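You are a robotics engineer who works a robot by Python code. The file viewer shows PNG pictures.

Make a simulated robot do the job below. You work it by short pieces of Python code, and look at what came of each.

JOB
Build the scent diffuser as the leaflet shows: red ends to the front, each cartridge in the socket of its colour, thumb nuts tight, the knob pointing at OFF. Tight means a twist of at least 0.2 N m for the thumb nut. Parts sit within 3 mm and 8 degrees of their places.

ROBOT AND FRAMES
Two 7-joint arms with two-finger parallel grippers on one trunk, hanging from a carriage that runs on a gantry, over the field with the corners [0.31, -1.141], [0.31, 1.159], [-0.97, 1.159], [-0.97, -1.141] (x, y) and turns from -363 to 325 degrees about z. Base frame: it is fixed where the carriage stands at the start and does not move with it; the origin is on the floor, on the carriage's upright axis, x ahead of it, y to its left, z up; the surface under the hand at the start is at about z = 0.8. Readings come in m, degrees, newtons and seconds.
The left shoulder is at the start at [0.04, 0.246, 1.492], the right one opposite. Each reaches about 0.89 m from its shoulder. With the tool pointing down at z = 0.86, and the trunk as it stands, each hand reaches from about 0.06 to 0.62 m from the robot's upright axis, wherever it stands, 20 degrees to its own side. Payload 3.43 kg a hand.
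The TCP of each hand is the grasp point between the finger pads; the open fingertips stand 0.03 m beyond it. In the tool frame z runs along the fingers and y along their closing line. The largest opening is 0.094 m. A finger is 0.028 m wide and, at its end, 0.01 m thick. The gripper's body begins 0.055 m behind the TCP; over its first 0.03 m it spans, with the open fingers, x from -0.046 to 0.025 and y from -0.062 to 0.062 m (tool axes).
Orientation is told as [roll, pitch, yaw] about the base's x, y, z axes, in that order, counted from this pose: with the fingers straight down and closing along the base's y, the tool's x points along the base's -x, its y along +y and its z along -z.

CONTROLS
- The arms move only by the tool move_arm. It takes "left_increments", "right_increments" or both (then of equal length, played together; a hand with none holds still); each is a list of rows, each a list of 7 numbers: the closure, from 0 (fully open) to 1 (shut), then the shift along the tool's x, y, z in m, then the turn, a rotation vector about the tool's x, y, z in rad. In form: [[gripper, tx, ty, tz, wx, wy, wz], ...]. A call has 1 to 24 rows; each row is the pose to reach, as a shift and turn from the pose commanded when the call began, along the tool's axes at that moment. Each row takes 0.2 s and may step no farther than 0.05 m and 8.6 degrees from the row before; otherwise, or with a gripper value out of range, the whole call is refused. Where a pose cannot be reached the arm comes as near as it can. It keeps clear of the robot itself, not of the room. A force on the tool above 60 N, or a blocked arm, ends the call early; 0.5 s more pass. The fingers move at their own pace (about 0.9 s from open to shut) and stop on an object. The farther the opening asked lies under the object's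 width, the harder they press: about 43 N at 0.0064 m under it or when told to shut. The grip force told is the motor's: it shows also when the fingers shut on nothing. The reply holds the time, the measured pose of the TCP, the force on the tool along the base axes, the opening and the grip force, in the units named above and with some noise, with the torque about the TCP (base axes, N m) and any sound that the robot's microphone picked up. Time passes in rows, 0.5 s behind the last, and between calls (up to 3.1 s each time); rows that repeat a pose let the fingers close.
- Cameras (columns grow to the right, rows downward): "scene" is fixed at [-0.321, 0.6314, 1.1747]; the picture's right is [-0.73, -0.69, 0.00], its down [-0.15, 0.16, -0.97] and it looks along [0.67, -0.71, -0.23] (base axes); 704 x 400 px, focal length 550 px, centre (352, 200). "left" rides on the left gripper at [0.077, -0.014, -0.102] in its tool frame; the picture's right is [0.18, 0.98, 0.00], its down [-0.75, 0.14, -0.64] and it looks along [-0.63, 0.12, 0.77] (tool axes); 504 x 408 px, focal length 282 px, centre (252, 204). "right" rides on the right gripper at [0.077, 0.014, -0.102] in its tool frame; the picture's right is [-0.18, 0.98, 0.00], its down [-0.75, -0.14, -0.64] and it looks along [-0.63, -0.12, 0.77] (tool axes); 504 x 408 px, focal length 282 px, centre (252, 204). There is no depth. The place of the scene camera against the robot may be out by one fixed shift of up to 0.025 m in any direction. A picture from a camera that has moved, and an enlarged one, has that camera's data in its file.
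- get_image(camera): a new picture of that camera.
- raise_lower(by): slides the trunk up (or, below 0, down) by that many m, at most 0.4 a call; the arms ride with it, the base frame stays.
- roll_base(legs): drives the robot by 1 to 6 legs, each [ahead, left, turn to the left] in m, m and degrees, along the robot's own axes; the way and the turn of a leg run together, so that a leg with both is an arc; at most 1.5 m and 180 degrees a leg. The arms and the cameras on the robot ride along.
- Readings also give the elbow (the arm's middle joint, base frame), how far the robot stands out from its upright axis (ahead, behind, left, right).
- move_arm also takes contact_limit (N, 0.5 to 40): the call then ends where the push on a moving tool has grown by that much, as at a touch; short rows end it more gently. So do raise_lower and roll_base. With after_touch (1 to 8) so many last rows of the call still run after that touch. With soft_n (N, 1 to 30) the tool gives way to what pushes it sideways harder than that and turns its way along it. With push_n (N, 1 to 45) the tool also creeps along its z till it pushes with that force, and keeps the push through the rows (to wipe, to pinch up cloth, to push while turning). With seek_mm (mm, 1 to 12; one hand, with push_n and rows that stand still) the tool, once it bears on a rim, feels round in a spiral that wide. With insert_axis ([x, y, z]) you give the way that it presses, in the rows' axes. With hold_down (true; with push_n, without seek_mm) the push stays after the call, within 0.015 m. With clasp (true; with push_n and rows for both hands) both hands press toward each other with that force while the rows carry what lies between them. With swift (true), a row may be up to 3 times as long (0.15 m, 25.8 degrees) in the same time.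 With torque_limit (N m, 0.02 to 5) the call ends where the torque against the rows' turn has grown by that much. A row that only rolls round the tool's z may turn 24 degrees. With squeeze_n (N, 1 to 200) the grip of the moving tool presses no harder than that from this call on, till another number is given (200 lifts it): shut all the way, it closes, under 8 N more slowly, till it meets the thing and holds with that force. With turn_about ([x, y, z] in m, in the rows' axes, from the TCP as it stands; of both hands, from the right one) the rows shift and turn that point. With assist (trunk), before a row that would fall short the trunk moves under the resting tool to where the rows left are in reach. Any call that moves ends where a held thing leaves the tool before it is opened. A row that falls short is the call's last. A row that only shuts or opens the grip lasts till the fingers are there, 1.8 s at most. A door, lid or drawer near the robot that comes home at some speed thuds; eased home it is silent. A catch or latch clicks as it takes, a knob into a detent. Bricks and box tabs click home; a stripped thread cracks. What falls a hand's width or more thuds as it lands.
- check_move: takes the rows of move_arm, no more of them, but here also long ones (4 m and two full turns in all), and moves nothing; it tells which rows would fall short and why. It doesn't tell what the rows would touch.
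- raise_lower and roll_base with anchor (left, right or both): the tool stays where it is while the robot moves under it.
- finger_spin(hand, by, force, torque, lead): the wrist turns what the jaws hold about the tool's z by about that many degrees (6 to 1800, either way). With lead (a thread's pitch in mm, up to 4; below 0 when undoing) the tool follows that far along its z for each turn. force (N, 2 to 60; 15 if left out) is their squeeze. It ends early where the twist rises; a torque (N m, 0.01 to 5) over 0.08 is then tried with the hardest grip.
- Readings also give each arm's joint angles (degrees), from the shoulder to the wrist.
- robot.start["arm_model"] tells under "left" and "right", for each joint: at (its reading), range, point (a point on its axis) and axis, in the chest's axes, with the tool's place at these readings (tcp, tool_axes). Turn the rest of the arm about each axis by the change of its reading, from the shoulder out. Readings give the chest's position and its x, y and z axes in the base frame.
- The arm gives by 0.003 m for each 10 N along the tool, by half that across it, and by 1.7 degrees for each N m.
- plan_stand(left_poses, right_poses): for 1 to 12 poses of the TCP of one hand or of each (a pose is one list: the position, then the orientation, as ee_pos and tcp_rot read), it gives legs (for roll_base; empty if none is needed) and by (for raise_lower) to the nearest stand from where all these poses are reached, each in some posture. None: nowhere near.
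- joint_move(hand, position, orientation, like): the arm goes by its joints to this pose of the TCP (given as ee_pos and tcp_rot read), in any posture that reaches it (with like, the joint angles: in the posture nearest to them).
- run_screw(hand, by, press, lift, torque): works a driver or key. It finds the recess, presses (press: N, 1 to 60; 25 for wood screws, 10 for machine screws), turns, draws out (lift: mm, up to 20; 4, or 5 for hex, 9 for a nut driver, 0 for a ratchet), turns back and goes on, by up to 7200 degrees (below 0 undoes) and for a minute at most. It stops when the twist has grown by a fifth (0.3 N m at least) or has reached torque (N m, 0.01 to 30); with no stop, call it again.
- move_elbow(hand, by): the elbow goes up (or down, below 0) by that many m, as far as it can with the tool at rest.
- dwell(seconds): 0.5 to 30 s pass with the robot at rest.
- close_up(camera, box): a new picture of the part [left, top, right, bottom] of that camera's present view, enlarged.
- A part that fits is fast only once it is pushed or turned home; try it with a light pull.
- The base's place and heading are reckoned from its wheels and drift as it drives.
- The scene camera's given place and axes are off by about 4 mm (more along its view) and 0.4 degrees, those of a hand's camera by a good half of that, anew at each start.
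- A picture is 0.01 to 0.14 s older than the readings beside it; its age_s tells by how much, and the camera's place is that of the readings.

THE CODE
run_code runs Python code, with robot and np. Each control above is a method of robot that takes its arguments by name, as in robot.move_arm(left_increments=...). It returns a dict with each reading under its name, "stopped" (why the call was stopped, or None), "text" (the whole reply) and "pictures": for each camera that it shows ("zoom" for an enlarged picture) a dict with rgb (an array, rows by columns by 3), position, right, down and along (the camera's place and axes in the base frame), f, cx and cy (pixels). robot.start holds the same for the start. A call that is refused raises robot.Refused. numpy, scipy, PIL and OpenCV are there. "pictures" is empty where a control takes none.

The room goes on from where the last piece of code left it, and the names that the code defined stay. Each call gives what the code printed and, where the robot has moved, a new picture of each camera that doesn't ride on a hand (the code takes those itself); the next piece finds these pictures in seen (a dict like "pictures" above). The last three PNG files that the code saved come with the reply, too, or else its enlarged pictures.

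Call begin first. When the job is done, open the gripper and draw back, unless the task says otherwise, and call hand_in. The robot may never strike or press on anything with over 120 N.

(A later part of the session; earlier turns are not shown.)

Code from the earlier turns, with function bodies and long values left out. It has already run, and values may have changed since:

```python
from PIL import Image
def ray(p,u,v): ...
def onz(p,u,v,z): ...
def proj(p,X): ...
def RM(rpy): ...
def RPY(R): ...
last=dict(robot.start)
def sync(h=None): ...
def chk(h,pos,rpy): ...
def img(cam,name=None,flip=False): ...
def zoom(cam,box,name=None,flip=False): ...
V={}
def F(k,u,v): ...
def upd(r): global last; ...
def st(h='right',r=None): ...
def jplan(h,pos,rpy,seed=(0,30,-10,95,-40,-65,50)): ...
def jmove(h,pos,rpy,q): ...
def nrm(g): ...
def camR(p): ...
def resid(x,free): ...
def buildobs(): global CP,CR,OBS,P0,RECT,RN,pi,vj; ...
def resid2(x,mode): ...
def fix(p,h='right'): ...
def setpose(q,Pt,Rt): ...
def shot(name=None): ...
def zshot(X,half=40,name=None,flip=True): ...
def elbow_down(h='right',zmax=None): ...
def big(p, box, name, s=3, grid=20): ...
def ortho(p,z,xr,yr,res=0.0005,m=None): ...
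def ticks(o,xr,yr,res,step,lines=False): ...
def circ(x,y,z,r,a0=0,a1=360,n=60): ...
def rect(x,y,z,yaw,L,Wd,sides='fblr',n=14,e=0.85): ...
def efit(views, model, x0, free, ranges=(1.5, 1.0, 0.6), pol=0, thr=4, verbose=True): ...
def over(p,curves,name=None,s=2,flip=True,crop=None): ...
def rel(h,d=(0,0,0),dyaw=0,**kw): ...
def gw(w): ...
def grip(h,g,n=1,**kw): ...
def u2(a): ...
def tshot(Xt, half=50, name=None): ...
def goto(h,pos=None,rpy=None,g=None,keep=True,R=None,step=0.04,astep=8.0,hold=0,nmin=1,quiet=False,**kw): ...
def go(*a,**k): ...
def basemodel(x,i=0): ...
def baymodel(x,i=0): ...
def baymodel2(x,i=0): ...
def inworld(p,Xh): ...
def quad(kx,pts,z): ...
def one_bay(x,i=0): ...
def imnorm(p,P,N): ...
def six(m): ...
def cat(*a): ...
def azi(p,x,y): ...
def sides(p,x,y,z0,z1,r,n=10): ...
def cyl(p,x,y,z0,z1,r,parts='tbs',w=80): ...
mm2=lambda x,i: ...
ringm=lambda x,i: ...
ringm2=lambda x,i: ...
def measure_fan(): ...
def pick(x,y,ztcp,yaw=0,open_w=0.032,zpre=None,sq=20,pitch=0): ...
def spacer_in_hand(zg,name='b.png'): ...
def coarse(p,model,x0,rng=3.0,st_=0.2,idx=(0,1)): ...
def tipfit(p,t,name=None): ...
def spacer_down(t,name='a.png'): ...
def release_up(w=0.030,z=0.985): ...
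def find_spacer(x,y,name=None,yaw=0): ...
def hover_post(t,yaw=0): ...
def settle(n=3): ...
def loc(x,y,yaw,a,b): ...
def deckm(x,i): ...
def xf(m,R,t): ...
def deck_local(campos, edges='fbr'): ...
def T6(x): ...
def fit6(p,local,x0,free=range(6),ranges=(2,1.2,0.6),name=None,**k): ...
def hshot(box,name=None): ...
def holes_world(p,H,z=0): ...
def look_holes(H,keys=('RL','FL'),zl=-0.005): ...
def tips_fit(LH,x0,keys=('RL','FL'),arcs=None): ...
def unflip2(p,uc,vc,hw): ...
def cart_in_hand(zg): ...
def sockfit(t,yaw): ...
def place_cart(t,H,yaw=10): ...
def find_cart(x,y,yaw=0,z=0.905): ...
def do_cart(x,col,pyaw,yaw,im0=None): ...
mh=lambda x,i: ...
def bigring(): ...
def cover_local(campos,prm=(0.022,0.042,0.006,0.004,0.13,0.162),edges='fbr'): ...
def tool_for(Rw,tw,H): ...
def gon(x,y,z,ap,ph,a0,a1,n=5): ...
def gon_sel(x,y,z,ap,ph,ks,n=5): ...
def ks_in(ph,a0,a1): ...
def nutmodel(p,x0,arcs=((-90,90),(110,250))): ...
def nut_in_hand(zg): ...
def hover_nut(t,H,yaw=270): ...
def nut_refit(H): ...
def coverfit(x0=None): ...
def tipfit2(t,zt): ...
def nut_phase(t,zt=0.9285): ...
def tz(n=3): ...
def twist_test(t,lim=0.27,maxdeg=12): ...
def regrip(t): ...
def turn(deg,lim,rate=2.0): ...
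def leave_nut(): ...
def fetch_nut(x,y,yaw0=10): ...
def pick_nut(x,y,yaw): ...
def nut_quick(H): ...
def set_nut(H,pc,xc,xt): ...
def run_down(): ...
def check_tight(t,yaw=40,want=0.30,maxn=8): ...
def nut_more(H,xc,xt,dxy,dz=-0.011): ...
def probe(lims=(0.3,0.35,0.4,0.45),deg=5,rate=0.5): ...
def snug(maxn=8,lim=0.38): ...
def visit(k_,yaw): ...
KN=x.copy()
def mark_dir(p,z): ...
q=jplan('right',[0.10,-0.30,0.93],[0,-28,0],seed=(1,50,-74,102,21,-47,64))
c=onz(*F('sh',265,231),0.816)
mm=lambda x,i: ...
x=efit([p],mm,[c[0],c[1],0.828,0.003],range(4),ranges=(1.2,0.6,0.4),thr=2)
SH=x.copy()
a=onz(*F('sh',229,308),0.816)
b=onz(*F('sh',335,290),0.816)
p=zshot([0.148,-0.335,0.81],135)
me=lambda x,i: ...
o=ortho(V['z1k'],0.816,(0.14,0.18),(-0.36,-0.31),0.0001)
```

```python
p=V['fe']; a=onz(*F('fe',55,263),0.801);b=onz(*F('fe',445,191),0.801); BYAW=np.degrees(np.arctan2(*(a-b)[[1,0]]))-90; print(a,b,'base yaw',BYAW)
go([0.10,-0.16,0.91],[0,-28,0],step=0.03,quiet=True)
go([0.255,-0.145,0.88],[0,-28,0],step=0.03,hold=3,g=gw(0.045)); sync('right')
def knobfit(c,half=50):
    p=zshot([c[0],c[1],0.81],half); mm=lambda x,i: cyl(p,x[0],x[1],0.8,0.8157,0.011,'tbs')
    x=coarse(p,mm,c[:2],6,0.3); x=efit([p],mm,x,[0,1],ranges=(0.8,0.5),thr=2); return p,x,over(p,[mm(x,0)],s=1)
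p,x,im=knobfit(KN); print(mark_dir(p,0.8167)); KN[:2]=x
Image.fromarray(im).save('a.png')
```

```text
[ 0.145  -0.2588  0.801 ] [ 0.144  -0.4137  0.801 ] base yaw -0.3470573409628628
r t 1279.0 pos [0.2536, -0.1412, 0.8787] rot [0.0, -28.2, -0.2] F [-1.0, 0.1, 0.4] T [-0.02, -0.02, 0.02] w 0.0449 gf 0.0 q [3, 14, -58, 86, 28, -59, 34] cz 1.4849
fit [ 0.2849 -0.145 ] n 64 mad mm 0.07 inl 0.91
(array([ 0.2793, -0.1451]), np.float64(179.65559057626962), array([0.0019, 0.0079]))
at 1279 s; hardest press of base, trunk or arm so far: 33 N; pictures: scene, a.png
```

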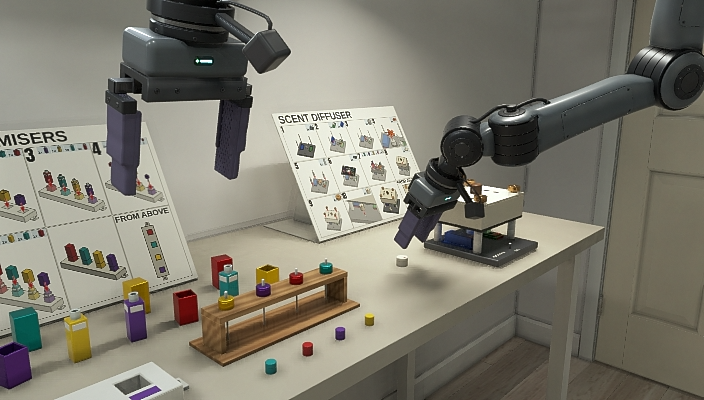

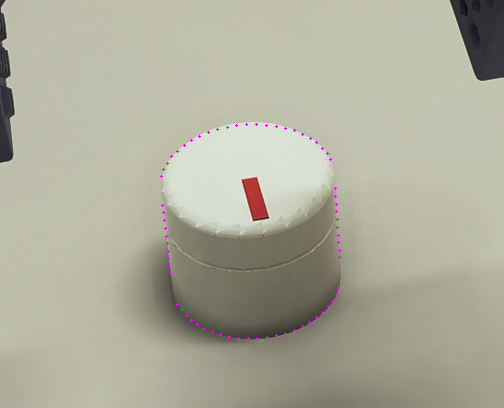

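```python
go([KN[0]-0.0111,KN[1],0.85],[0,-28,0],step=0.01,hold=2,contact_limit=4,g=gw(0.036),quiet=True)
p,x,im=knobfit(KN); Pt=p['tool'][0]; d=np.array([x[0]-0.0111,x[1],0.835])-Pt; print(d*1e3)
r=rel('right',d,step=0.003,contact_limit=3,hold=1)
p,x,im0=knobfit(KN); Pt,Rt=p['tool']; print('knob rel',np.array([x[0],x[1],0.8])-Pt)
grip('right',1.0,squeeze_n=200); grip('right',1.0,n=3)
r=rel('right',[0,0,0.006],step=0.003,hold=3); r=rel('right',[0,0,0.014],step=0.007,hold=2)
# frame: world axes for the nominal leaning pose, TCP at the origin
RL=RM([0,-28,0]); K0=RL@Rt.T@(np.array([x[0],x[1],0.8])-Pt); print(K0)
def knob_in_hand(K):
    q=setpose(dict(f=282,cx=252,cy=204),np.zeros(3),RL); u,v=proj(q,K+[0,0,0.008]); h=50
    pw=fix(zoom('right',[u-h,v-h*.81,u+h,v+h*.81])); p=setpose(pw,np.zeros(3),RL)
    def m0():
        return cat(circ(0,0,0.0157,0.011,-50,0,14),circ(0,0,0,0.011,115,250,36),circ(0,0,0.009,0.011,130,240,24))
    m=m0(); mm=lambda x,i: xf(m,*T6(x))
    x=coarse(p,mm,[*K,0,0,0],2,idx=(0,1)); x=efit([p],mm,x,[0,1],ranges=(0.7,0.5),thr=1.5)
    print('mark',mark_dir(p,x[2]+0.0167)); return x[:3],over(p,[mm(x,0)],s=1)
K1,im1=knob_in_hand(K0)
Image.fromarray(np.hstack([im0,im1])).save('a.png')
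zoom('scene',[375,215,445,275],'b.png');
```

```text
fit [ 0.2848 -0.1453] n 62 mad mm 0.09 inl 0.81
[ -0.2486   2.5121 -15.9315]
r t 1282.7 pos [0.2745, -0.1454, 0.836] rot [-0.5, -28.0, 0.4] F [-0.1, -0.9, 0.9] T [0.01, 0.02, 0.0] w 0.0359 gf 0.1 q [5, 9, -54, 75, 22, -52, 36] cz 1.4849
fit [ 0.2861 -0.1459] n 58 mad mm 0.11 inl 0.81
knob rel [ 0.0115 -0.0001 -0.0358]
r t 1283.4 pos [0.2746, -0.1465, 0.8355] rot [-0.5, -28.0, 0.4] F [-0.2, 0.1, -0.6] T [-0.01, 0.01, 0.02] w 0.0207 gf 42.7 q [5, 9, -54, 74, 22, -51, 36] cz 1.4849
r t 1284.1 pos [0.2746, -0.1465, 0.8355] rot [-0.3, -27.9, 0.4] F [-0.7, -0.2, 0.0] T [-0.02, -0.01, 0.0] w 0.0207 gf 43.2 q [5, 9, -54, 74, 22, -51, 36] cz 1.4849
r t 1285.2 pos [0.2742, -0.1445, 0.8405] rot [-0.3, -27.9, 0.5] F [0.7, 0.2, -0.6] T [0.01, 0.03, 0.01] w 0.0207 gf 43.0 q [4, 10, -54, 76, 22, -52, 35] cz 1.4849
r t 1286.1 pos [0.2747, -0.1454, 0.8553] rot [-0.3, -27.8, 0.5] F [-0.6, -0.2, -1.3] T [-0.01, 0.01, -0.04] w 0.0207 gf 43.3 q [4, 11, -54, 79, 23, -55, 34] cz 1.4849
[ 0.0115  0.0001 -0.0358]
fit [ 0.0121 -0.0003 -0.0358  0.      0.      0.    ] n 42 mad mm 0.01 inl 0.95
mark (array([ 0.0093, -0.0004]), np.float64(177.7051019873782), array([0.0019, 0.0041]))
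at 1286 s; hardest press of base, trunk or arm so far: 33 N; pictures: scene, a.png, b.png
```

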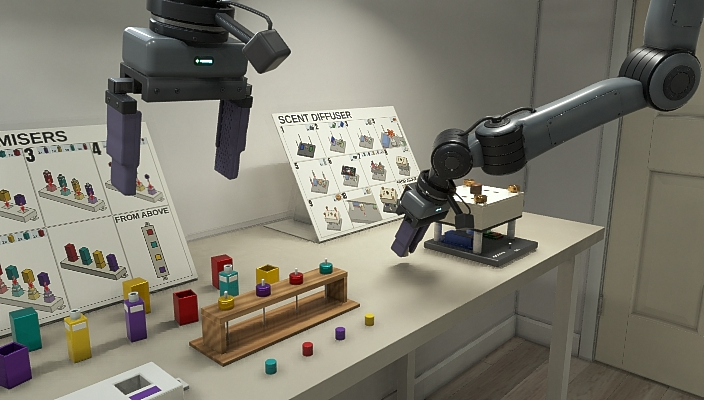

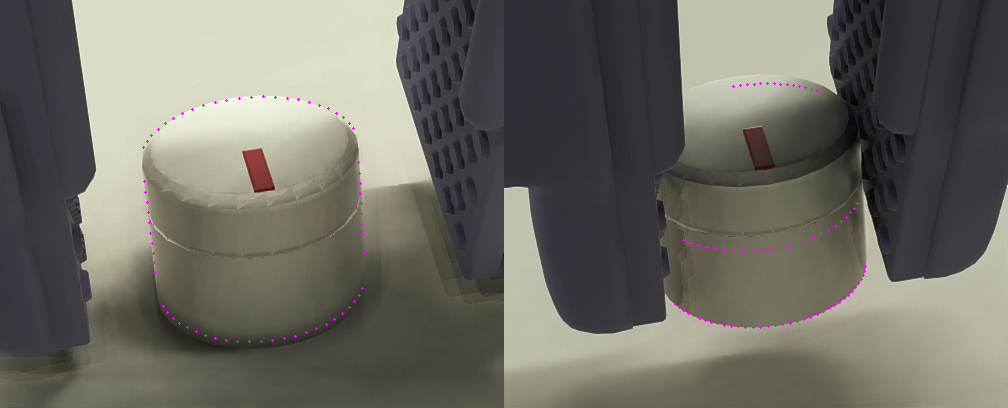

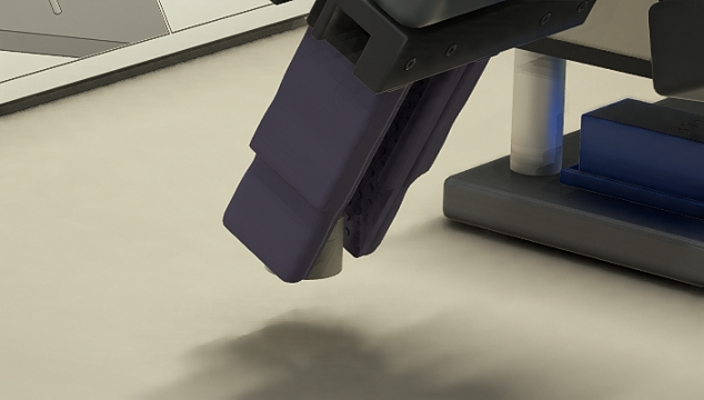

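```python
go([0.27,-0.145,0.895],step=0.02,quiet=True)
go([0.105,-0.16,0.90],step=0.03,quiet=True)
go([0.105,-0.336,0.90],[0,-28,0],step=0.03,hold=3); sync('right')
go([SH[0]-K1[0],SH[1]-K1[1],0.876],[0,-28,0],step=0.006,hold=3,contact_limit=4)
def shaftfit(x0):
    p=zshot([x0[0]-0.002,x0[1],0.828],50)
    mm=lambda x,i: cat(cyl(p,x[0],x[1],0.816,0.8235,0.0028,'bs'))
    x=coarse(p,mm,x0[:2],3); x=efit([p],mm,x,[0,1],ranges=(0.5,0.4),thr=2)
    Pt,Rt=p['tool']; b=Pt+Rt@RL.T@K1; d=np.array([x[0],x[1],0.8271])-b; print('offset mm',d*1e3,RPY(Rt))
    return p,x,d,over(p,[mm(x,0),circ(x[0],x[1],0.8271,0.002,n=12),circ(*b,0.011,100,260,30)],s=2)
p,x,d,im=shaftfit(SH); Image.fromarray(np.ascontiguousarray(im)).save('a.png')
SZ=zoom('scene',[480,220,545,265],'b.png')
```

```text
r t 1290.6 pos [0.1083, -0.3393, 0.9034] rot [-0.4, -27.9, 0.5] F [-0.6, 0.1, -0.1] T [0.0, -0.03, -0.01] w 0.0207 gf 43.0 q [-11, 54, -64, 114, 28, -50, 52] cz 1.485
r t 1293.4 pos [0.1498, -0.335, 0.8753] rot [0.4, -27.8, -0.4] F [0.3, -0.3, -0.1] T [0.03, -0.02, 0.0] w 0.0207 gf 43.1 q [-6, 49, -61, 106, 17, -48, 59] cz 1.4849
fit [ 0.1648 -0.3364] n 42 mad mm 0.02 inl 1.00
offset mm [  2.6453  -1.1695 -12.1275] [  0.3564 -27.8115  -0.3483]
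at 1293 s; hardest press of base, trunk or arm so far: 33 N; pictures: scene, a.png, b.png
```

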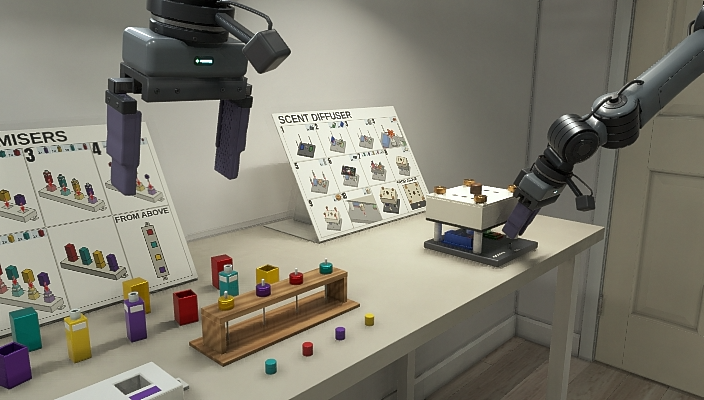

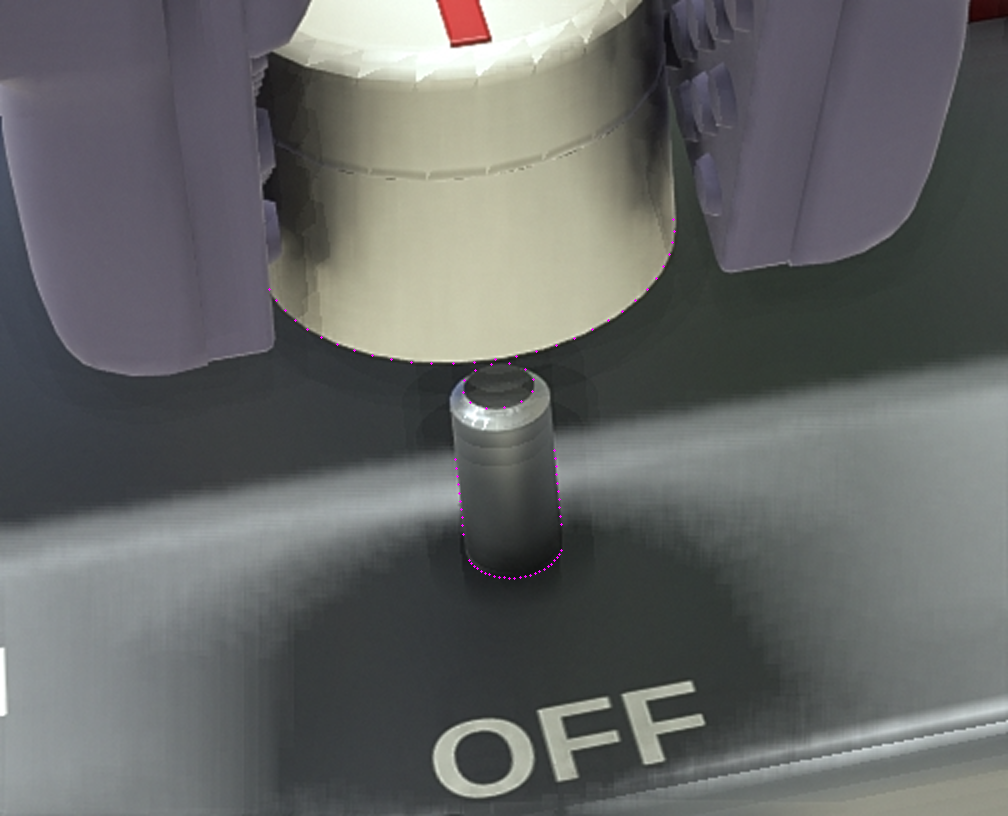

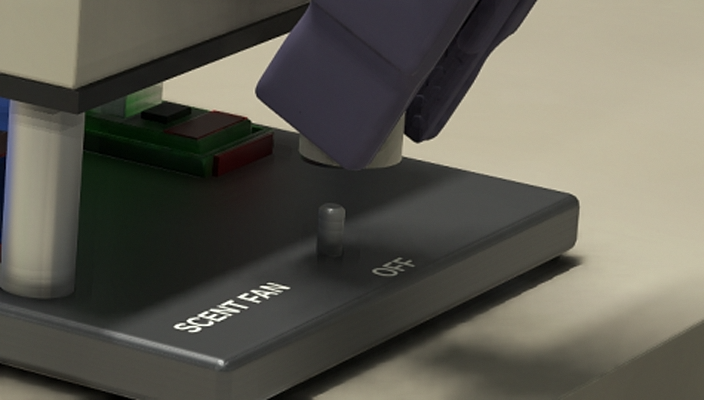

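```python
def scenez(box,name=None):
    p=dict(zoom('scene',box,name)); p['cx']-=0.5;p['cy']-=0.5; return p
def combine(ph,xs,d,u_sh=(331,247),ks=None):
    ps=scenez([480,220,545,265])
    c=onz(ps,*u_sh,0.816)   # scene frame, shaft foot put at z=0.816 then slid to the true range
    o,dr=ray(ps,*u_sh); S0=o+dr*np.linalg.norm(np.array([xs[0],xs[1],0.816])-o)
    ms=lambda x,i: cat(sides(ps,x[0],x[1],x[2]+0.003,x[2]+0.009,0.0028,12),circ(x[0],x[1],x[2]+0.0111,0.002,azi(ps,*x[:2])-60,azi(ps,*x[:2])+60,10))
    S1=efit([ps],ms,S0,[0,2],ranges=(1.2,0.8),thr=1.5) if ks is None else ks
    K=S1+[0,0,0.0111]-d
    az=azi(ps,*K[:2])
    mk=lambda x,i: cat(sides(ps,x[0],x[1],x[2]+0.0005,x[2]+0.004,0.011,8),circ(x[0],x[1],x[2],0.011,az+105,az+130,8),circ(x[0],x[1],x[2],0.011,az+205,az+255,12))
    K=coarse(ps,mk,K,3.5,0.2,idx=(0,2)); K=efit([ps],mk,K,[0,2],ranges=(0.8,0.6),thr=1.5)
    ds=S1+[0,0,0.0111]-K
    A=np.zeros((3,3));b=np.zeros(3)
    for dd,pos,X in((ds,ps['position'],K),(d,ph['position'],np.array([xs[0],xs[1],0.83]))):
        v=X-pos;v=v/np.linalg.norm(v);M=np.eye(3)-np.outer(v,v);A+=M;b+=M@dd
    D=np.linalg.solve(A,b); print('scene',ds*1e3,'hand',d*1e3,'both',D*1e3)
    over(ps,[ms(S1,0),mk(K,0)],'b.png',s=2,flip=False); return D,S1
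D,S1=combine(p,x,d)
```

```text
numpy/_core/fromnumeric.py:3860: RuntimeWarning: Mean of empty slice.
  return _methods._mean(a, axis=axis, dtype=dtype,
numpy/_core/_methods.py:144: RuntimeWarning: invalid value encountered in scalar divide
  ret = ret.dtype.type(ret / rcount)
fit [     1.4305     -0.3431 -17394.5761] n 0 mad mm nan inl nan
fit [     1.4244     -0.342  -17394.5564] n 0 mad mm nan inl nan
scene [ 6.1453 -1.1695 -8.6275] hand [  2.6453  -1.1695 -12.1275] both [  6.1195  -1.3831 -14.7171]
at 1293 s; hardest press of base, trunk or arm so far: 33 N; pictures: b.png
```

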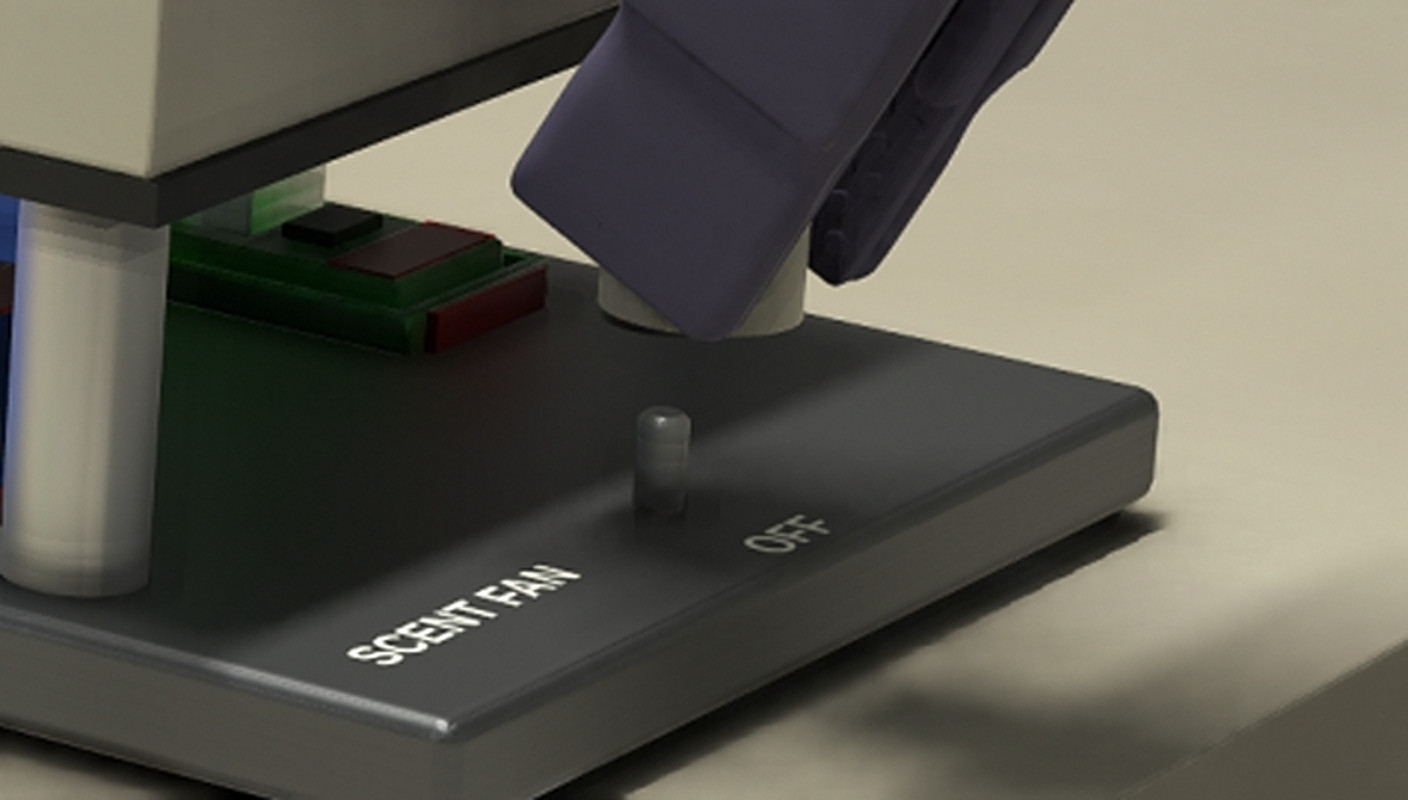

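```python
def combine2(ph,xs,d,ush,ukn):
    ps=scenez([480,220,545,265]); X=np.array([xs[0],xs[1],0.8271]); L=np.linalg.norm(X-ps['position'])
    o,a=ray(ps,*ush); _,b_=ray(ps,*ukn); ds=(a-b_)*L
    A=np.zeros((3,3));b=np.zeros(3)
    for dd,v in((ds,b_),(d,X-d-ph['position'])):
        v=v/np.linalg.norm(v);M=np.eye(3)-np.outer(v,v);A+=M;b+=M@dd
    D=np.linalg.solve(A,b); print('scene',ds*1e3,'hand',d*1e3,'both',D*1e3,'res scene',(np.eye(3)-np.outer(b_,b_))@(D-ds)*1e3); return D
D=combine2(p,x,d,(332,207),(350.2,153.5))
rel('right',[D[0],D[1],D[2]+0.004],step=0.004,hold=3,contact_limit=4)
p,x,d,im=shaftfit(x); Image.fromarray(np.ascontiguousarray(im)).save('a.png')
ps=scenez([480,220,545,265]); over(ps,[],'b.png',s=2,flip=False);
```

```text
scene [  1.2285   4.5002 -11.7072] hand [  2.6453  -1.1695 -12.1275] both [  4.2467  -1.3725 -13.4661] res scene [0.1068 0.003  0.1535]
r t 1294.8 pos [0.1538, -0.3367, 0.865] rot [0.4, -27.8, -0.4] F [-0.2, 0.0, 0.2] T [0.01, 0.02, 0.03] w 0.0207 gf 42.7 q [-6, 48, -61, 104, 16, -47, 59] cz 1.4849
fit [ 0.1648 -0.336 ] n 43 mad mm 0.01 inl 1.00
offset mm [-0.9386  0.3812 -2.5491] [  0.3058 -27.7712  -0.3241]
at 1295 s; hardest press of base, trunk or arm so far: 33 N; pictures: scene, a.png, b.png
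```

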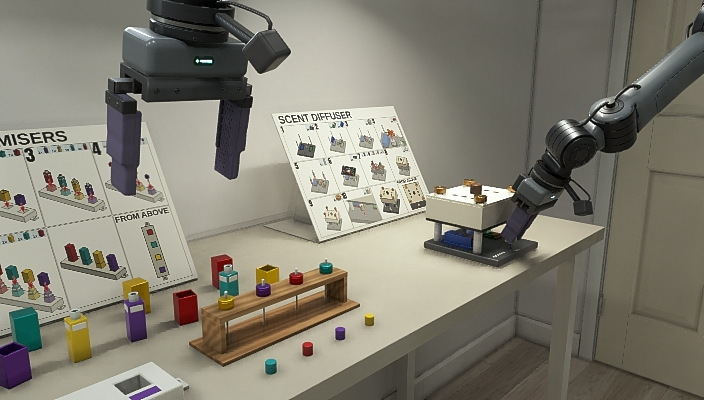

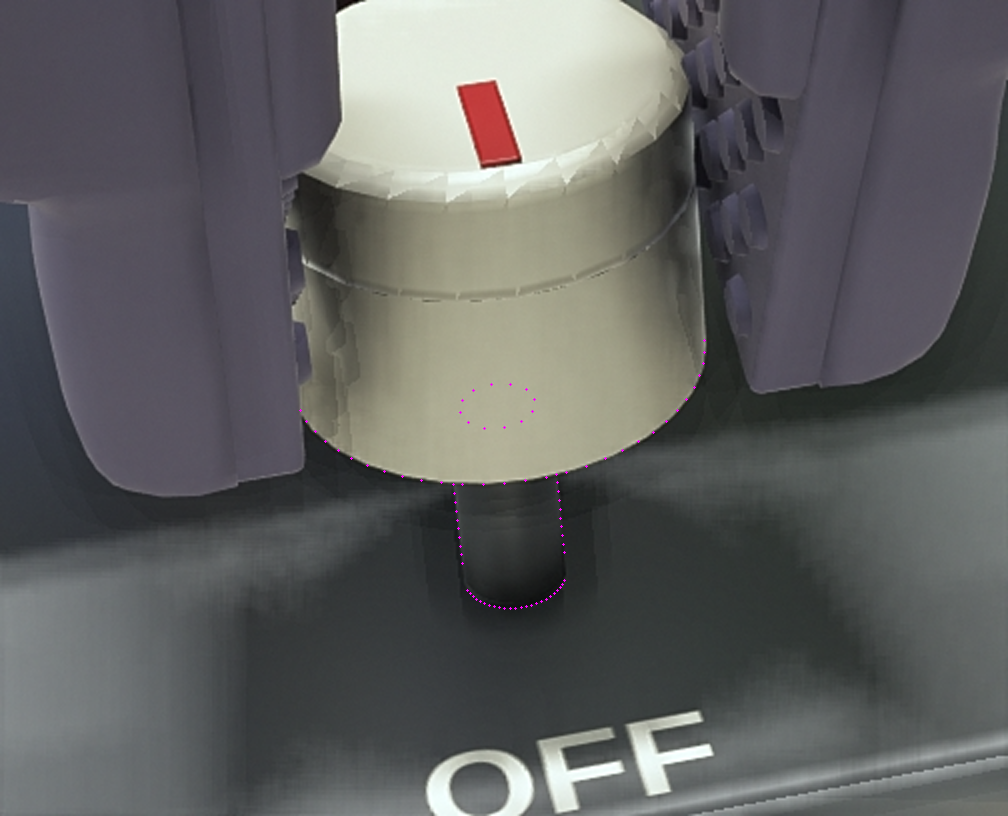

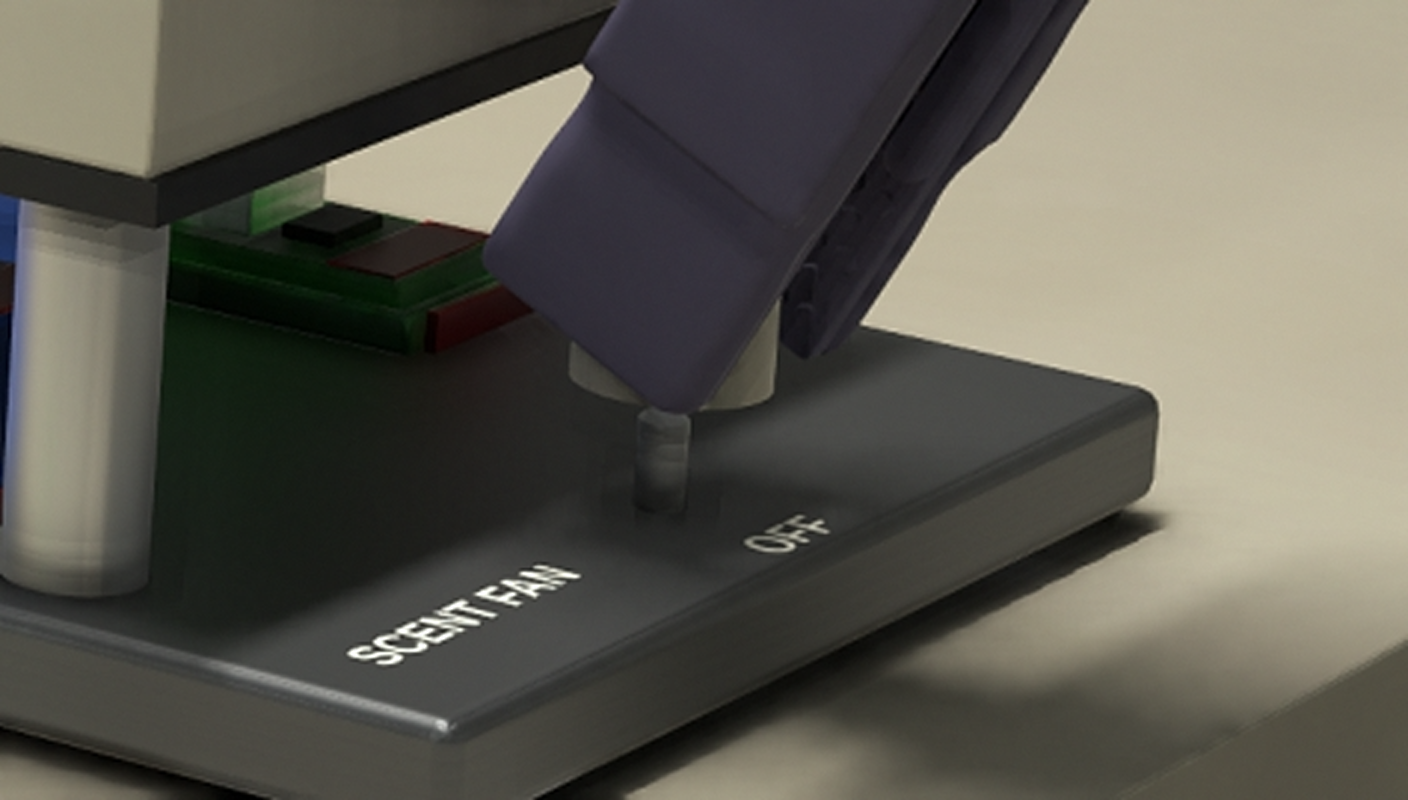

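```python
D=combine2(p,x,d,(332,207),(335.7,190))
rel('right',[D[0],D[1],-0.0015],hold=2)
r=rel('right',[0,0,-0.015],step=0.001,contact_limit=4)
p,x,d,im=shaftfit(x); Image.fromarray(np.ascontiguousarray(im)).save('a.png')
ps=scenez([480,220,545,265]); over(ps,[],'b.png',s=2,flip=False);
```

```text
scene [-0.0093  1.2346 -3.6783] hand [-0.9386  0.3812 -2.5491] both [ 0.6269  0.182  -3.8724] res scene [0.1106 0.0019 0.1589]
r t 1295.5 pos [0.1543, -0.3368, 0.8641] rot [0.4, -27.8, -0.4] F [0.6, -0.4, -0.6] T [0.01, -0.02, 0.02] w 0.0207 gf 42.8 q [-6, 48, -61, 104, 16, -47, 59] cz 1.4849
   >> heard: snap / stopped in row 15 (right hand): the force on the tool changed by as much as was asked; the commanded pose now lies on the row's line, as far along as the tool got
  !! stopped/off: e=0.0030 ea=0.4
r t 1299.1 pos [0.1539, -0.3366, 0.8521] rot [0.3, -27.8, -0.3] F [-0.7, 1.1, 2.7] T [-0.06, -0.07, 0.03] w 0.0207 gf 43.7 q [-6, 47, -61, 101, 16, -45, 59] cz 1.4849
fit [ 0.1629 -0.3333] n 11 mad mm 0.10 inl 0.82
offset mm [-2.9843  3.8043 11.1183] [  0.2053 -27.8254  -0.2921]
at 1299 s; hardest press of base, trunk or arm so far: 33 N; pictures: scene, a.png, b.png
```

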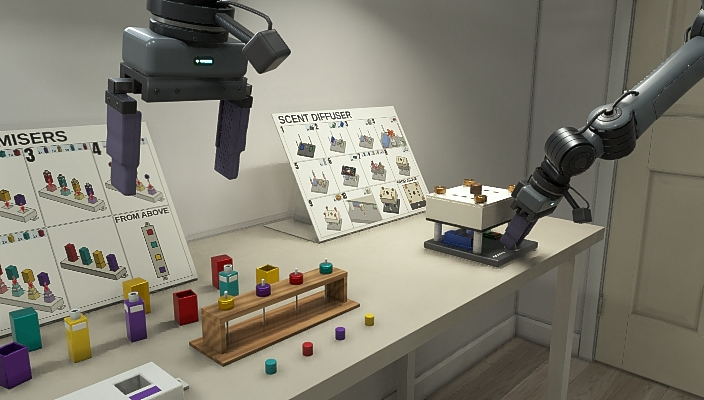

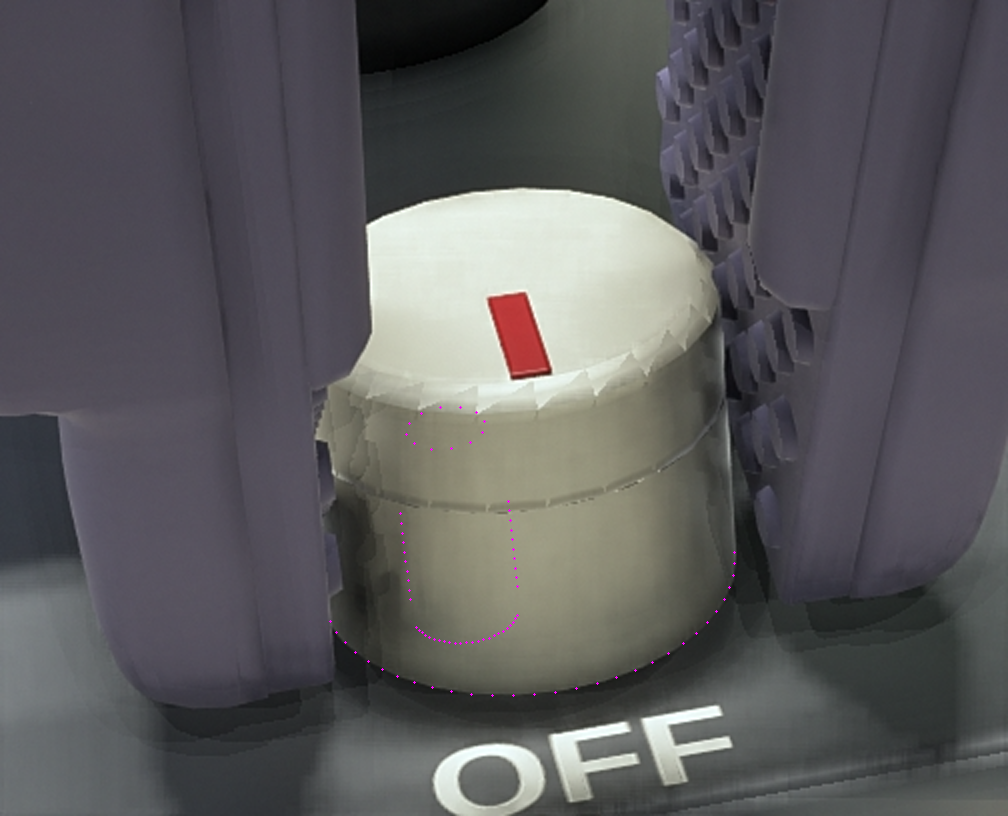

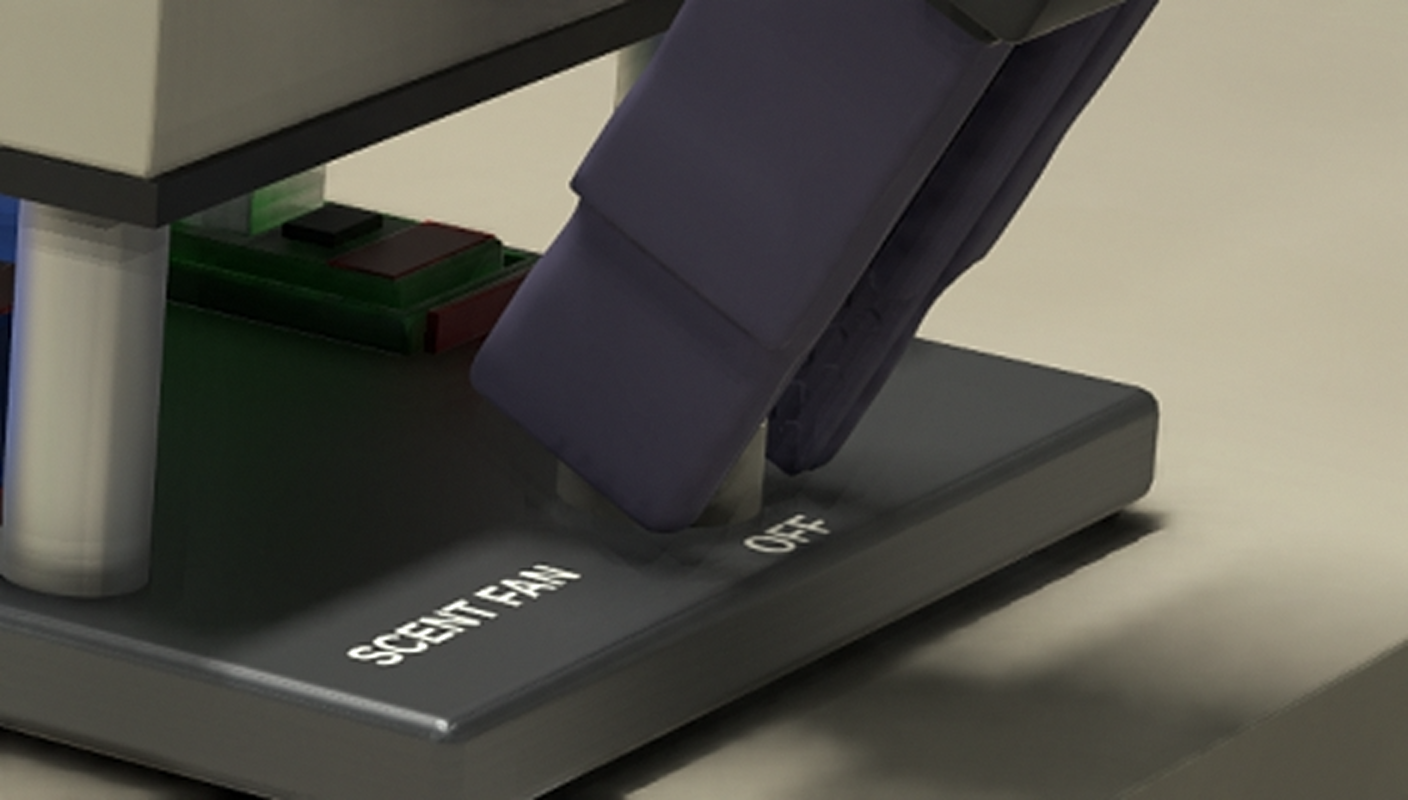

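```python
r=rel('right',[0,0,-0.004],step=0.001,contact_limit=6)
rel('right',[0,0,0.0004],quiet=True)
grip('right',gw(0.042))
rel('right',[-0.012,0,0.02],step=0.008,quiet=True)
go([0.125,-0.336,0.90],[0,-22,0],step=0.015,hold=3,g=gw(0.08))
p=zshot([0.162,-0.336,0.825],45); 
mm=lambda x,i: cyl(p,x[0],x[1],x[2],x[2]+0.0162,0.011,'tbs')
x=coarse(p,mm,[0.1645,-0.3362,0.817],3); x=efit([p],mm,x,[0,1],ranges=(0.8,0.5),thr=2)
c,a,sz=mark_dir(p,0.8338); print('mark axis',a,'from centre',np.degrees(np.arctan2(c[1]-x[1],c[0]-x[0]))%360,'base front',180+BYAW)
over(p,[mm(x,0)],'a.png',s=1)
V['t']=shot('c.png')
scenez([480,220,545,265],'b.png');
```

```text
>> stopped in row 4 (right hand): the force on the tool changed by as much as was asked; the commanded pose now lies on the row's line, as far along as the tool got
  !! stopped/off: e=0.0040 ea=0.1
r t 1300.5 pos [0.1539, -0.3365, 0.8521] rot [0.3, -27.8, -0.4] F [1.0, 0.3, 0.6] T [-0.05, -0.01, 0.0] w 0.0207 gf 43.1 q [-6, 47, -61, 101, 16, -45, 59] cz 1.4848
r t 1301.5 pos [0.1558, -0.3372, 0.8521] rot [0.0, -27.8, -0.3] F [0.0, 0.5, -0.7] T [-0.01, -0.01, 0.02] w 0.0416 gf 0.2 q [-6, 47, -61, 101, 16, -45, 59] cz 1.4849
r t 1303.9 pos [0.1248, -0.3367, 0.8981] rot [0.1, -22.3, -0.1] F [0.8, -0.7, -0.4] T [0.0, -0.03, -0.02] w 0.0799 gf 0.1 q [-10, 53, -57, 114, 7, -54, 65] cz 1.4849
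fit [ 0.1636 -0.3366  0.817 ] n 68 mad mm 0.08 inl 0.93
mark axis 179.20956319579318 from centre 179.93987434608542 base front 179.65294265903714
at 1304 s; hardest press of base, trunk or arm so far: 33 N; pictures: scene, a.png, c.png, b.png
```

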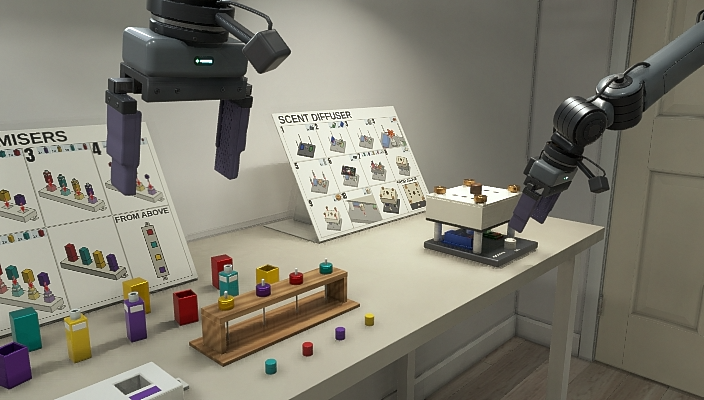

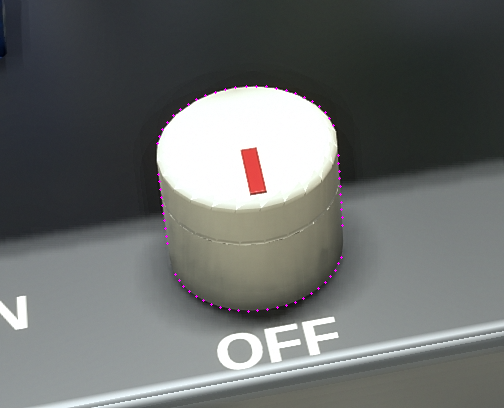

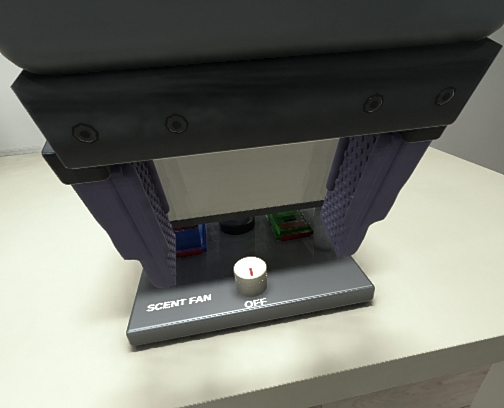

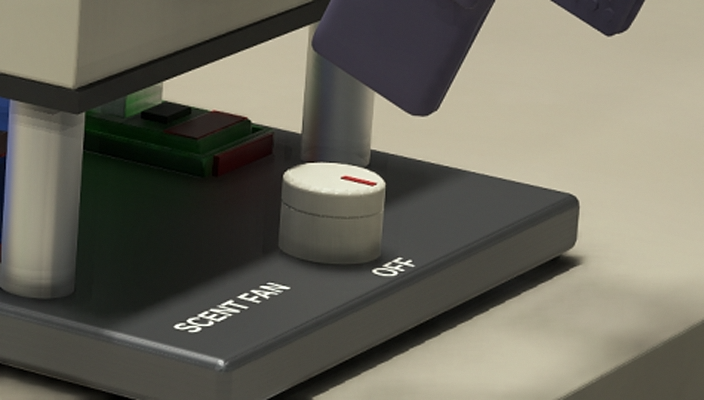

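```python
go([0.07,-0.336,0.92],[0,-28,0],g=0.0,step=0.02,quiet=True)
chk('right',[0.08,-0.35,0.875],[0,-55,0])
go([0.08,-0.35,0.875],[0,-55,0],step=0.02,astep=5,hold=2)
p=zshot([0.24,-0.336,0.85],95,'a.png')
go([0.07,-0.336,0.97],[0,-28,0],step=0.02,astep=5,quiet=True)
go([0.12,-0.336,1.03],[0,-15,0],step=0.03,quiet=True)
go([0.215,-0.345,1.05],[0,0,0],step=0.03,hold=2)
V['t']=shot('b.png')
scenez([415,170,545,275],'c.png');
```

```text
every row is in reach
r t 1306.8 pos [0.0807, -0.3506, 0.8745] rot [0.1, -55.1, 0.0] F [0.4, 1.1, -0.4] T [-0.02, 0.01, 0.0] w 0.0935 gf 0.1 q [-18, 43, -73, 93, 61, -14, 41] cz 1.485
r t 1311.9 pos [0.2151, -0.345, 1.0484] rot [0.1, -0.2, 0.3] F [0.1, -0.1, 0.7] T [0.0, -0.03, -0.02] w 0.0935 gf 0.1 q [51, 53, -76, 117, -84, -28, 149] cz 1.4854
at 1312 s; hardest press of base, trunk or arm so far: 33 N; pictures: scene, a.png, b.png, c.png
```

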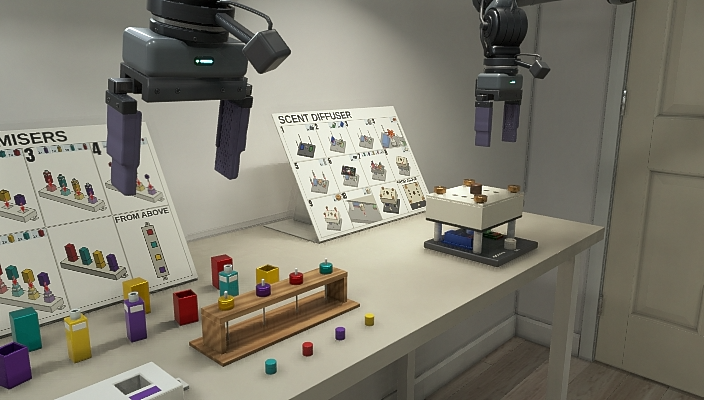

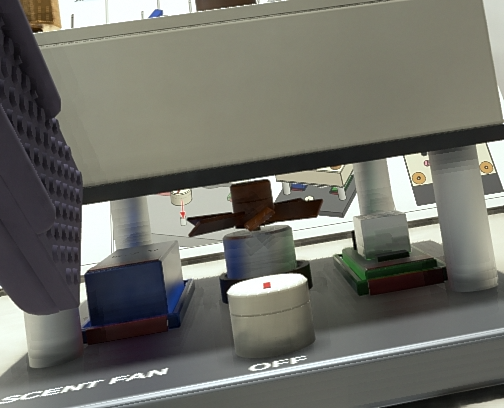

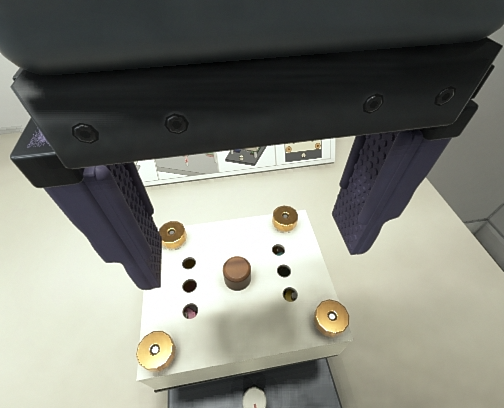

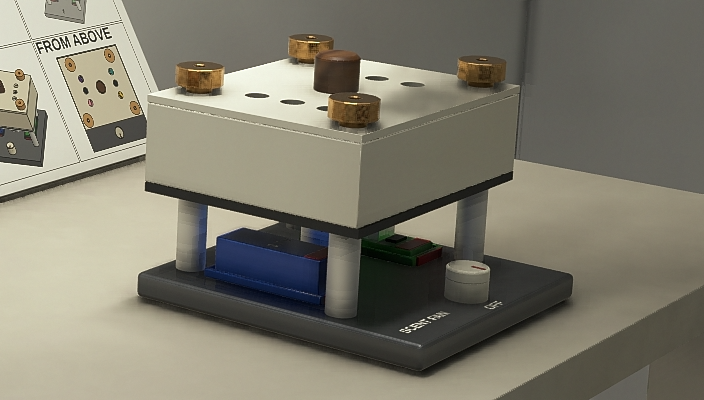

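```python
go([0.09,-0.42,1.05],[0,-15,0],step=0.03,hold=2)
scenez([428,176,524,206],'a.png')
p=img('scene'); a=np.asarray(p['rgb']).astype(int); b=np.asarray(robot.start['pictures']['scene']['rgb']).astype(int)
dif=np.clip(np.abs(a-b).max(2)*3,0,255).astype(np.uint8)
Image.fromarray(np.vstack([np.asarray(p['rgb']),np.dstack([dif]*3)])).save('b.png')
print(last['text'])
```

```text
r t 1313.6 pos [0.0923, -0.4216, 1.0498] rot [-0.2, -14.9, 0.1] F [-0.5, 0.6, 0.8] T [0.01, -0.01, -0.02] w 0.0935 gf 0.1 q [38, 87, -91, 140, -34, -48, 117] cz 1.4859
time_s: 1313.6
left_ee_pos: [0.1371, 0.3809, 1.0846]
left_tcp_rot: [0.0, -14.9, 0.0]
left_force: [0.5, 0.1, -0.4]
left_mean force: [-0.14, 0.04, 0.24]
left_wrist_torque: [-0.01, 0.0, 0.06]
left_gripper_width: 0.094
left_gripper_force: 0.1
left_joint angles: [-31.6, 123.3, -36.8, 127.4, -1.5, -15.2, 116.7]
left_elbow: [0.0186, 0.442, 1.6204]
right_ee_pos: [0.0923, -0.4216, 1.0498]
right_tcp_rot: [-0.2, -14.9, 0.1]
right_force: [-0.5, 0.6, 0.8]
right_mean force: [-0.23, 0.31, 0.19]
right_wrist_torque: [0.01, -0.01, -0.02]
right_gripper_width: 0.0935
right_gripper_force: 0.1
right_joint angles: [38.3, 86.6, -91.4, 140.1, -34.1, -48.4, 116.8]
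right_elbow: [-0.0624, -0.6817, 1.4467]
right joints allow a turn about the tool's z of: [50.0, -280.0]
trunk travel left (down, up): [-0.718, 0.063]
robot x, y, heading: [-0.1305, -0.099, -0.1]
stands out: [0.299, 0.094, 0.616, 0.653]
chest position: [-0.1322, -0.0977, 1.4859]
chest axes: [[1.0, 0.0, 0.0], [0.0, 1.0, 0.0], [0.0, 0.0, 1.0]]
hardest press of base, trunk or arm so far: 33 N
stops so far: 1
at 1314 s; hardest press of base, trunk or arm so far: 33 N; pictures: scene, a.png, b.png
```

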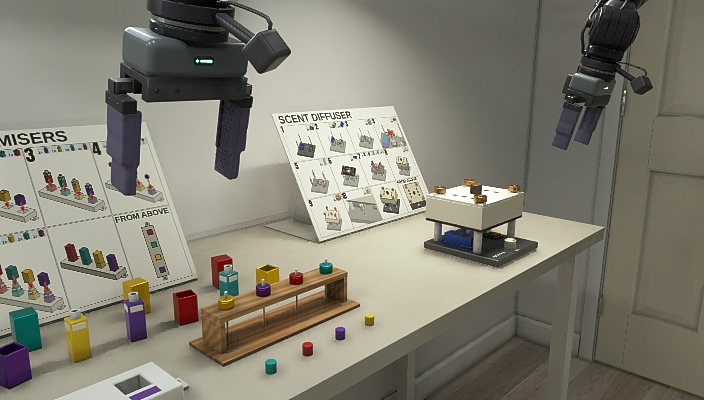

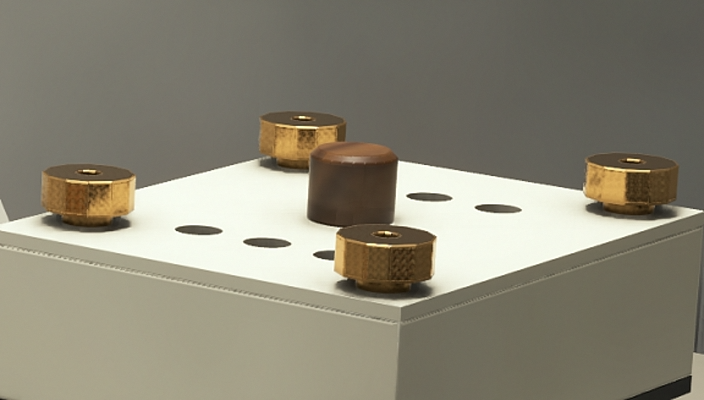

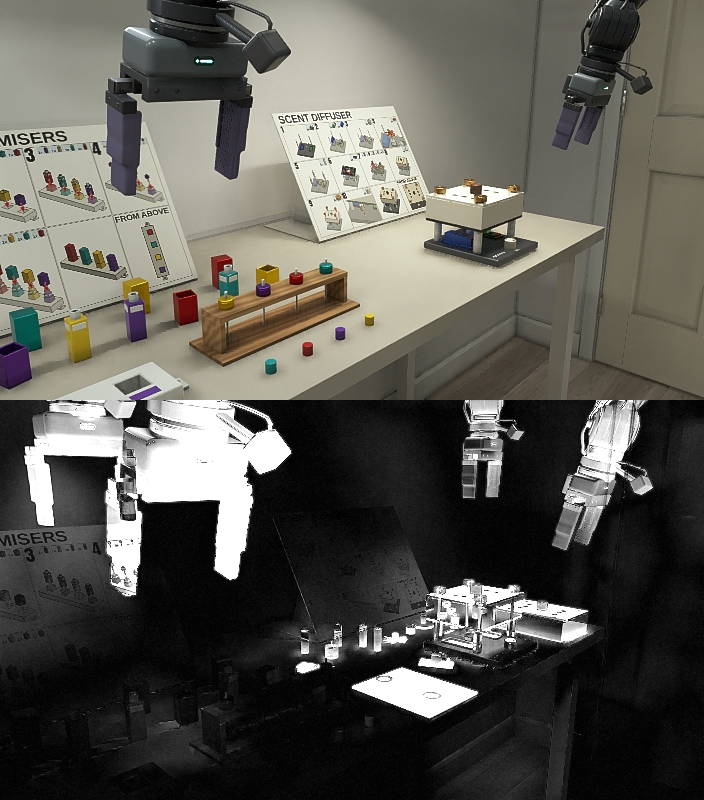

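Request:
hand_in()

```text
Handed in.
```

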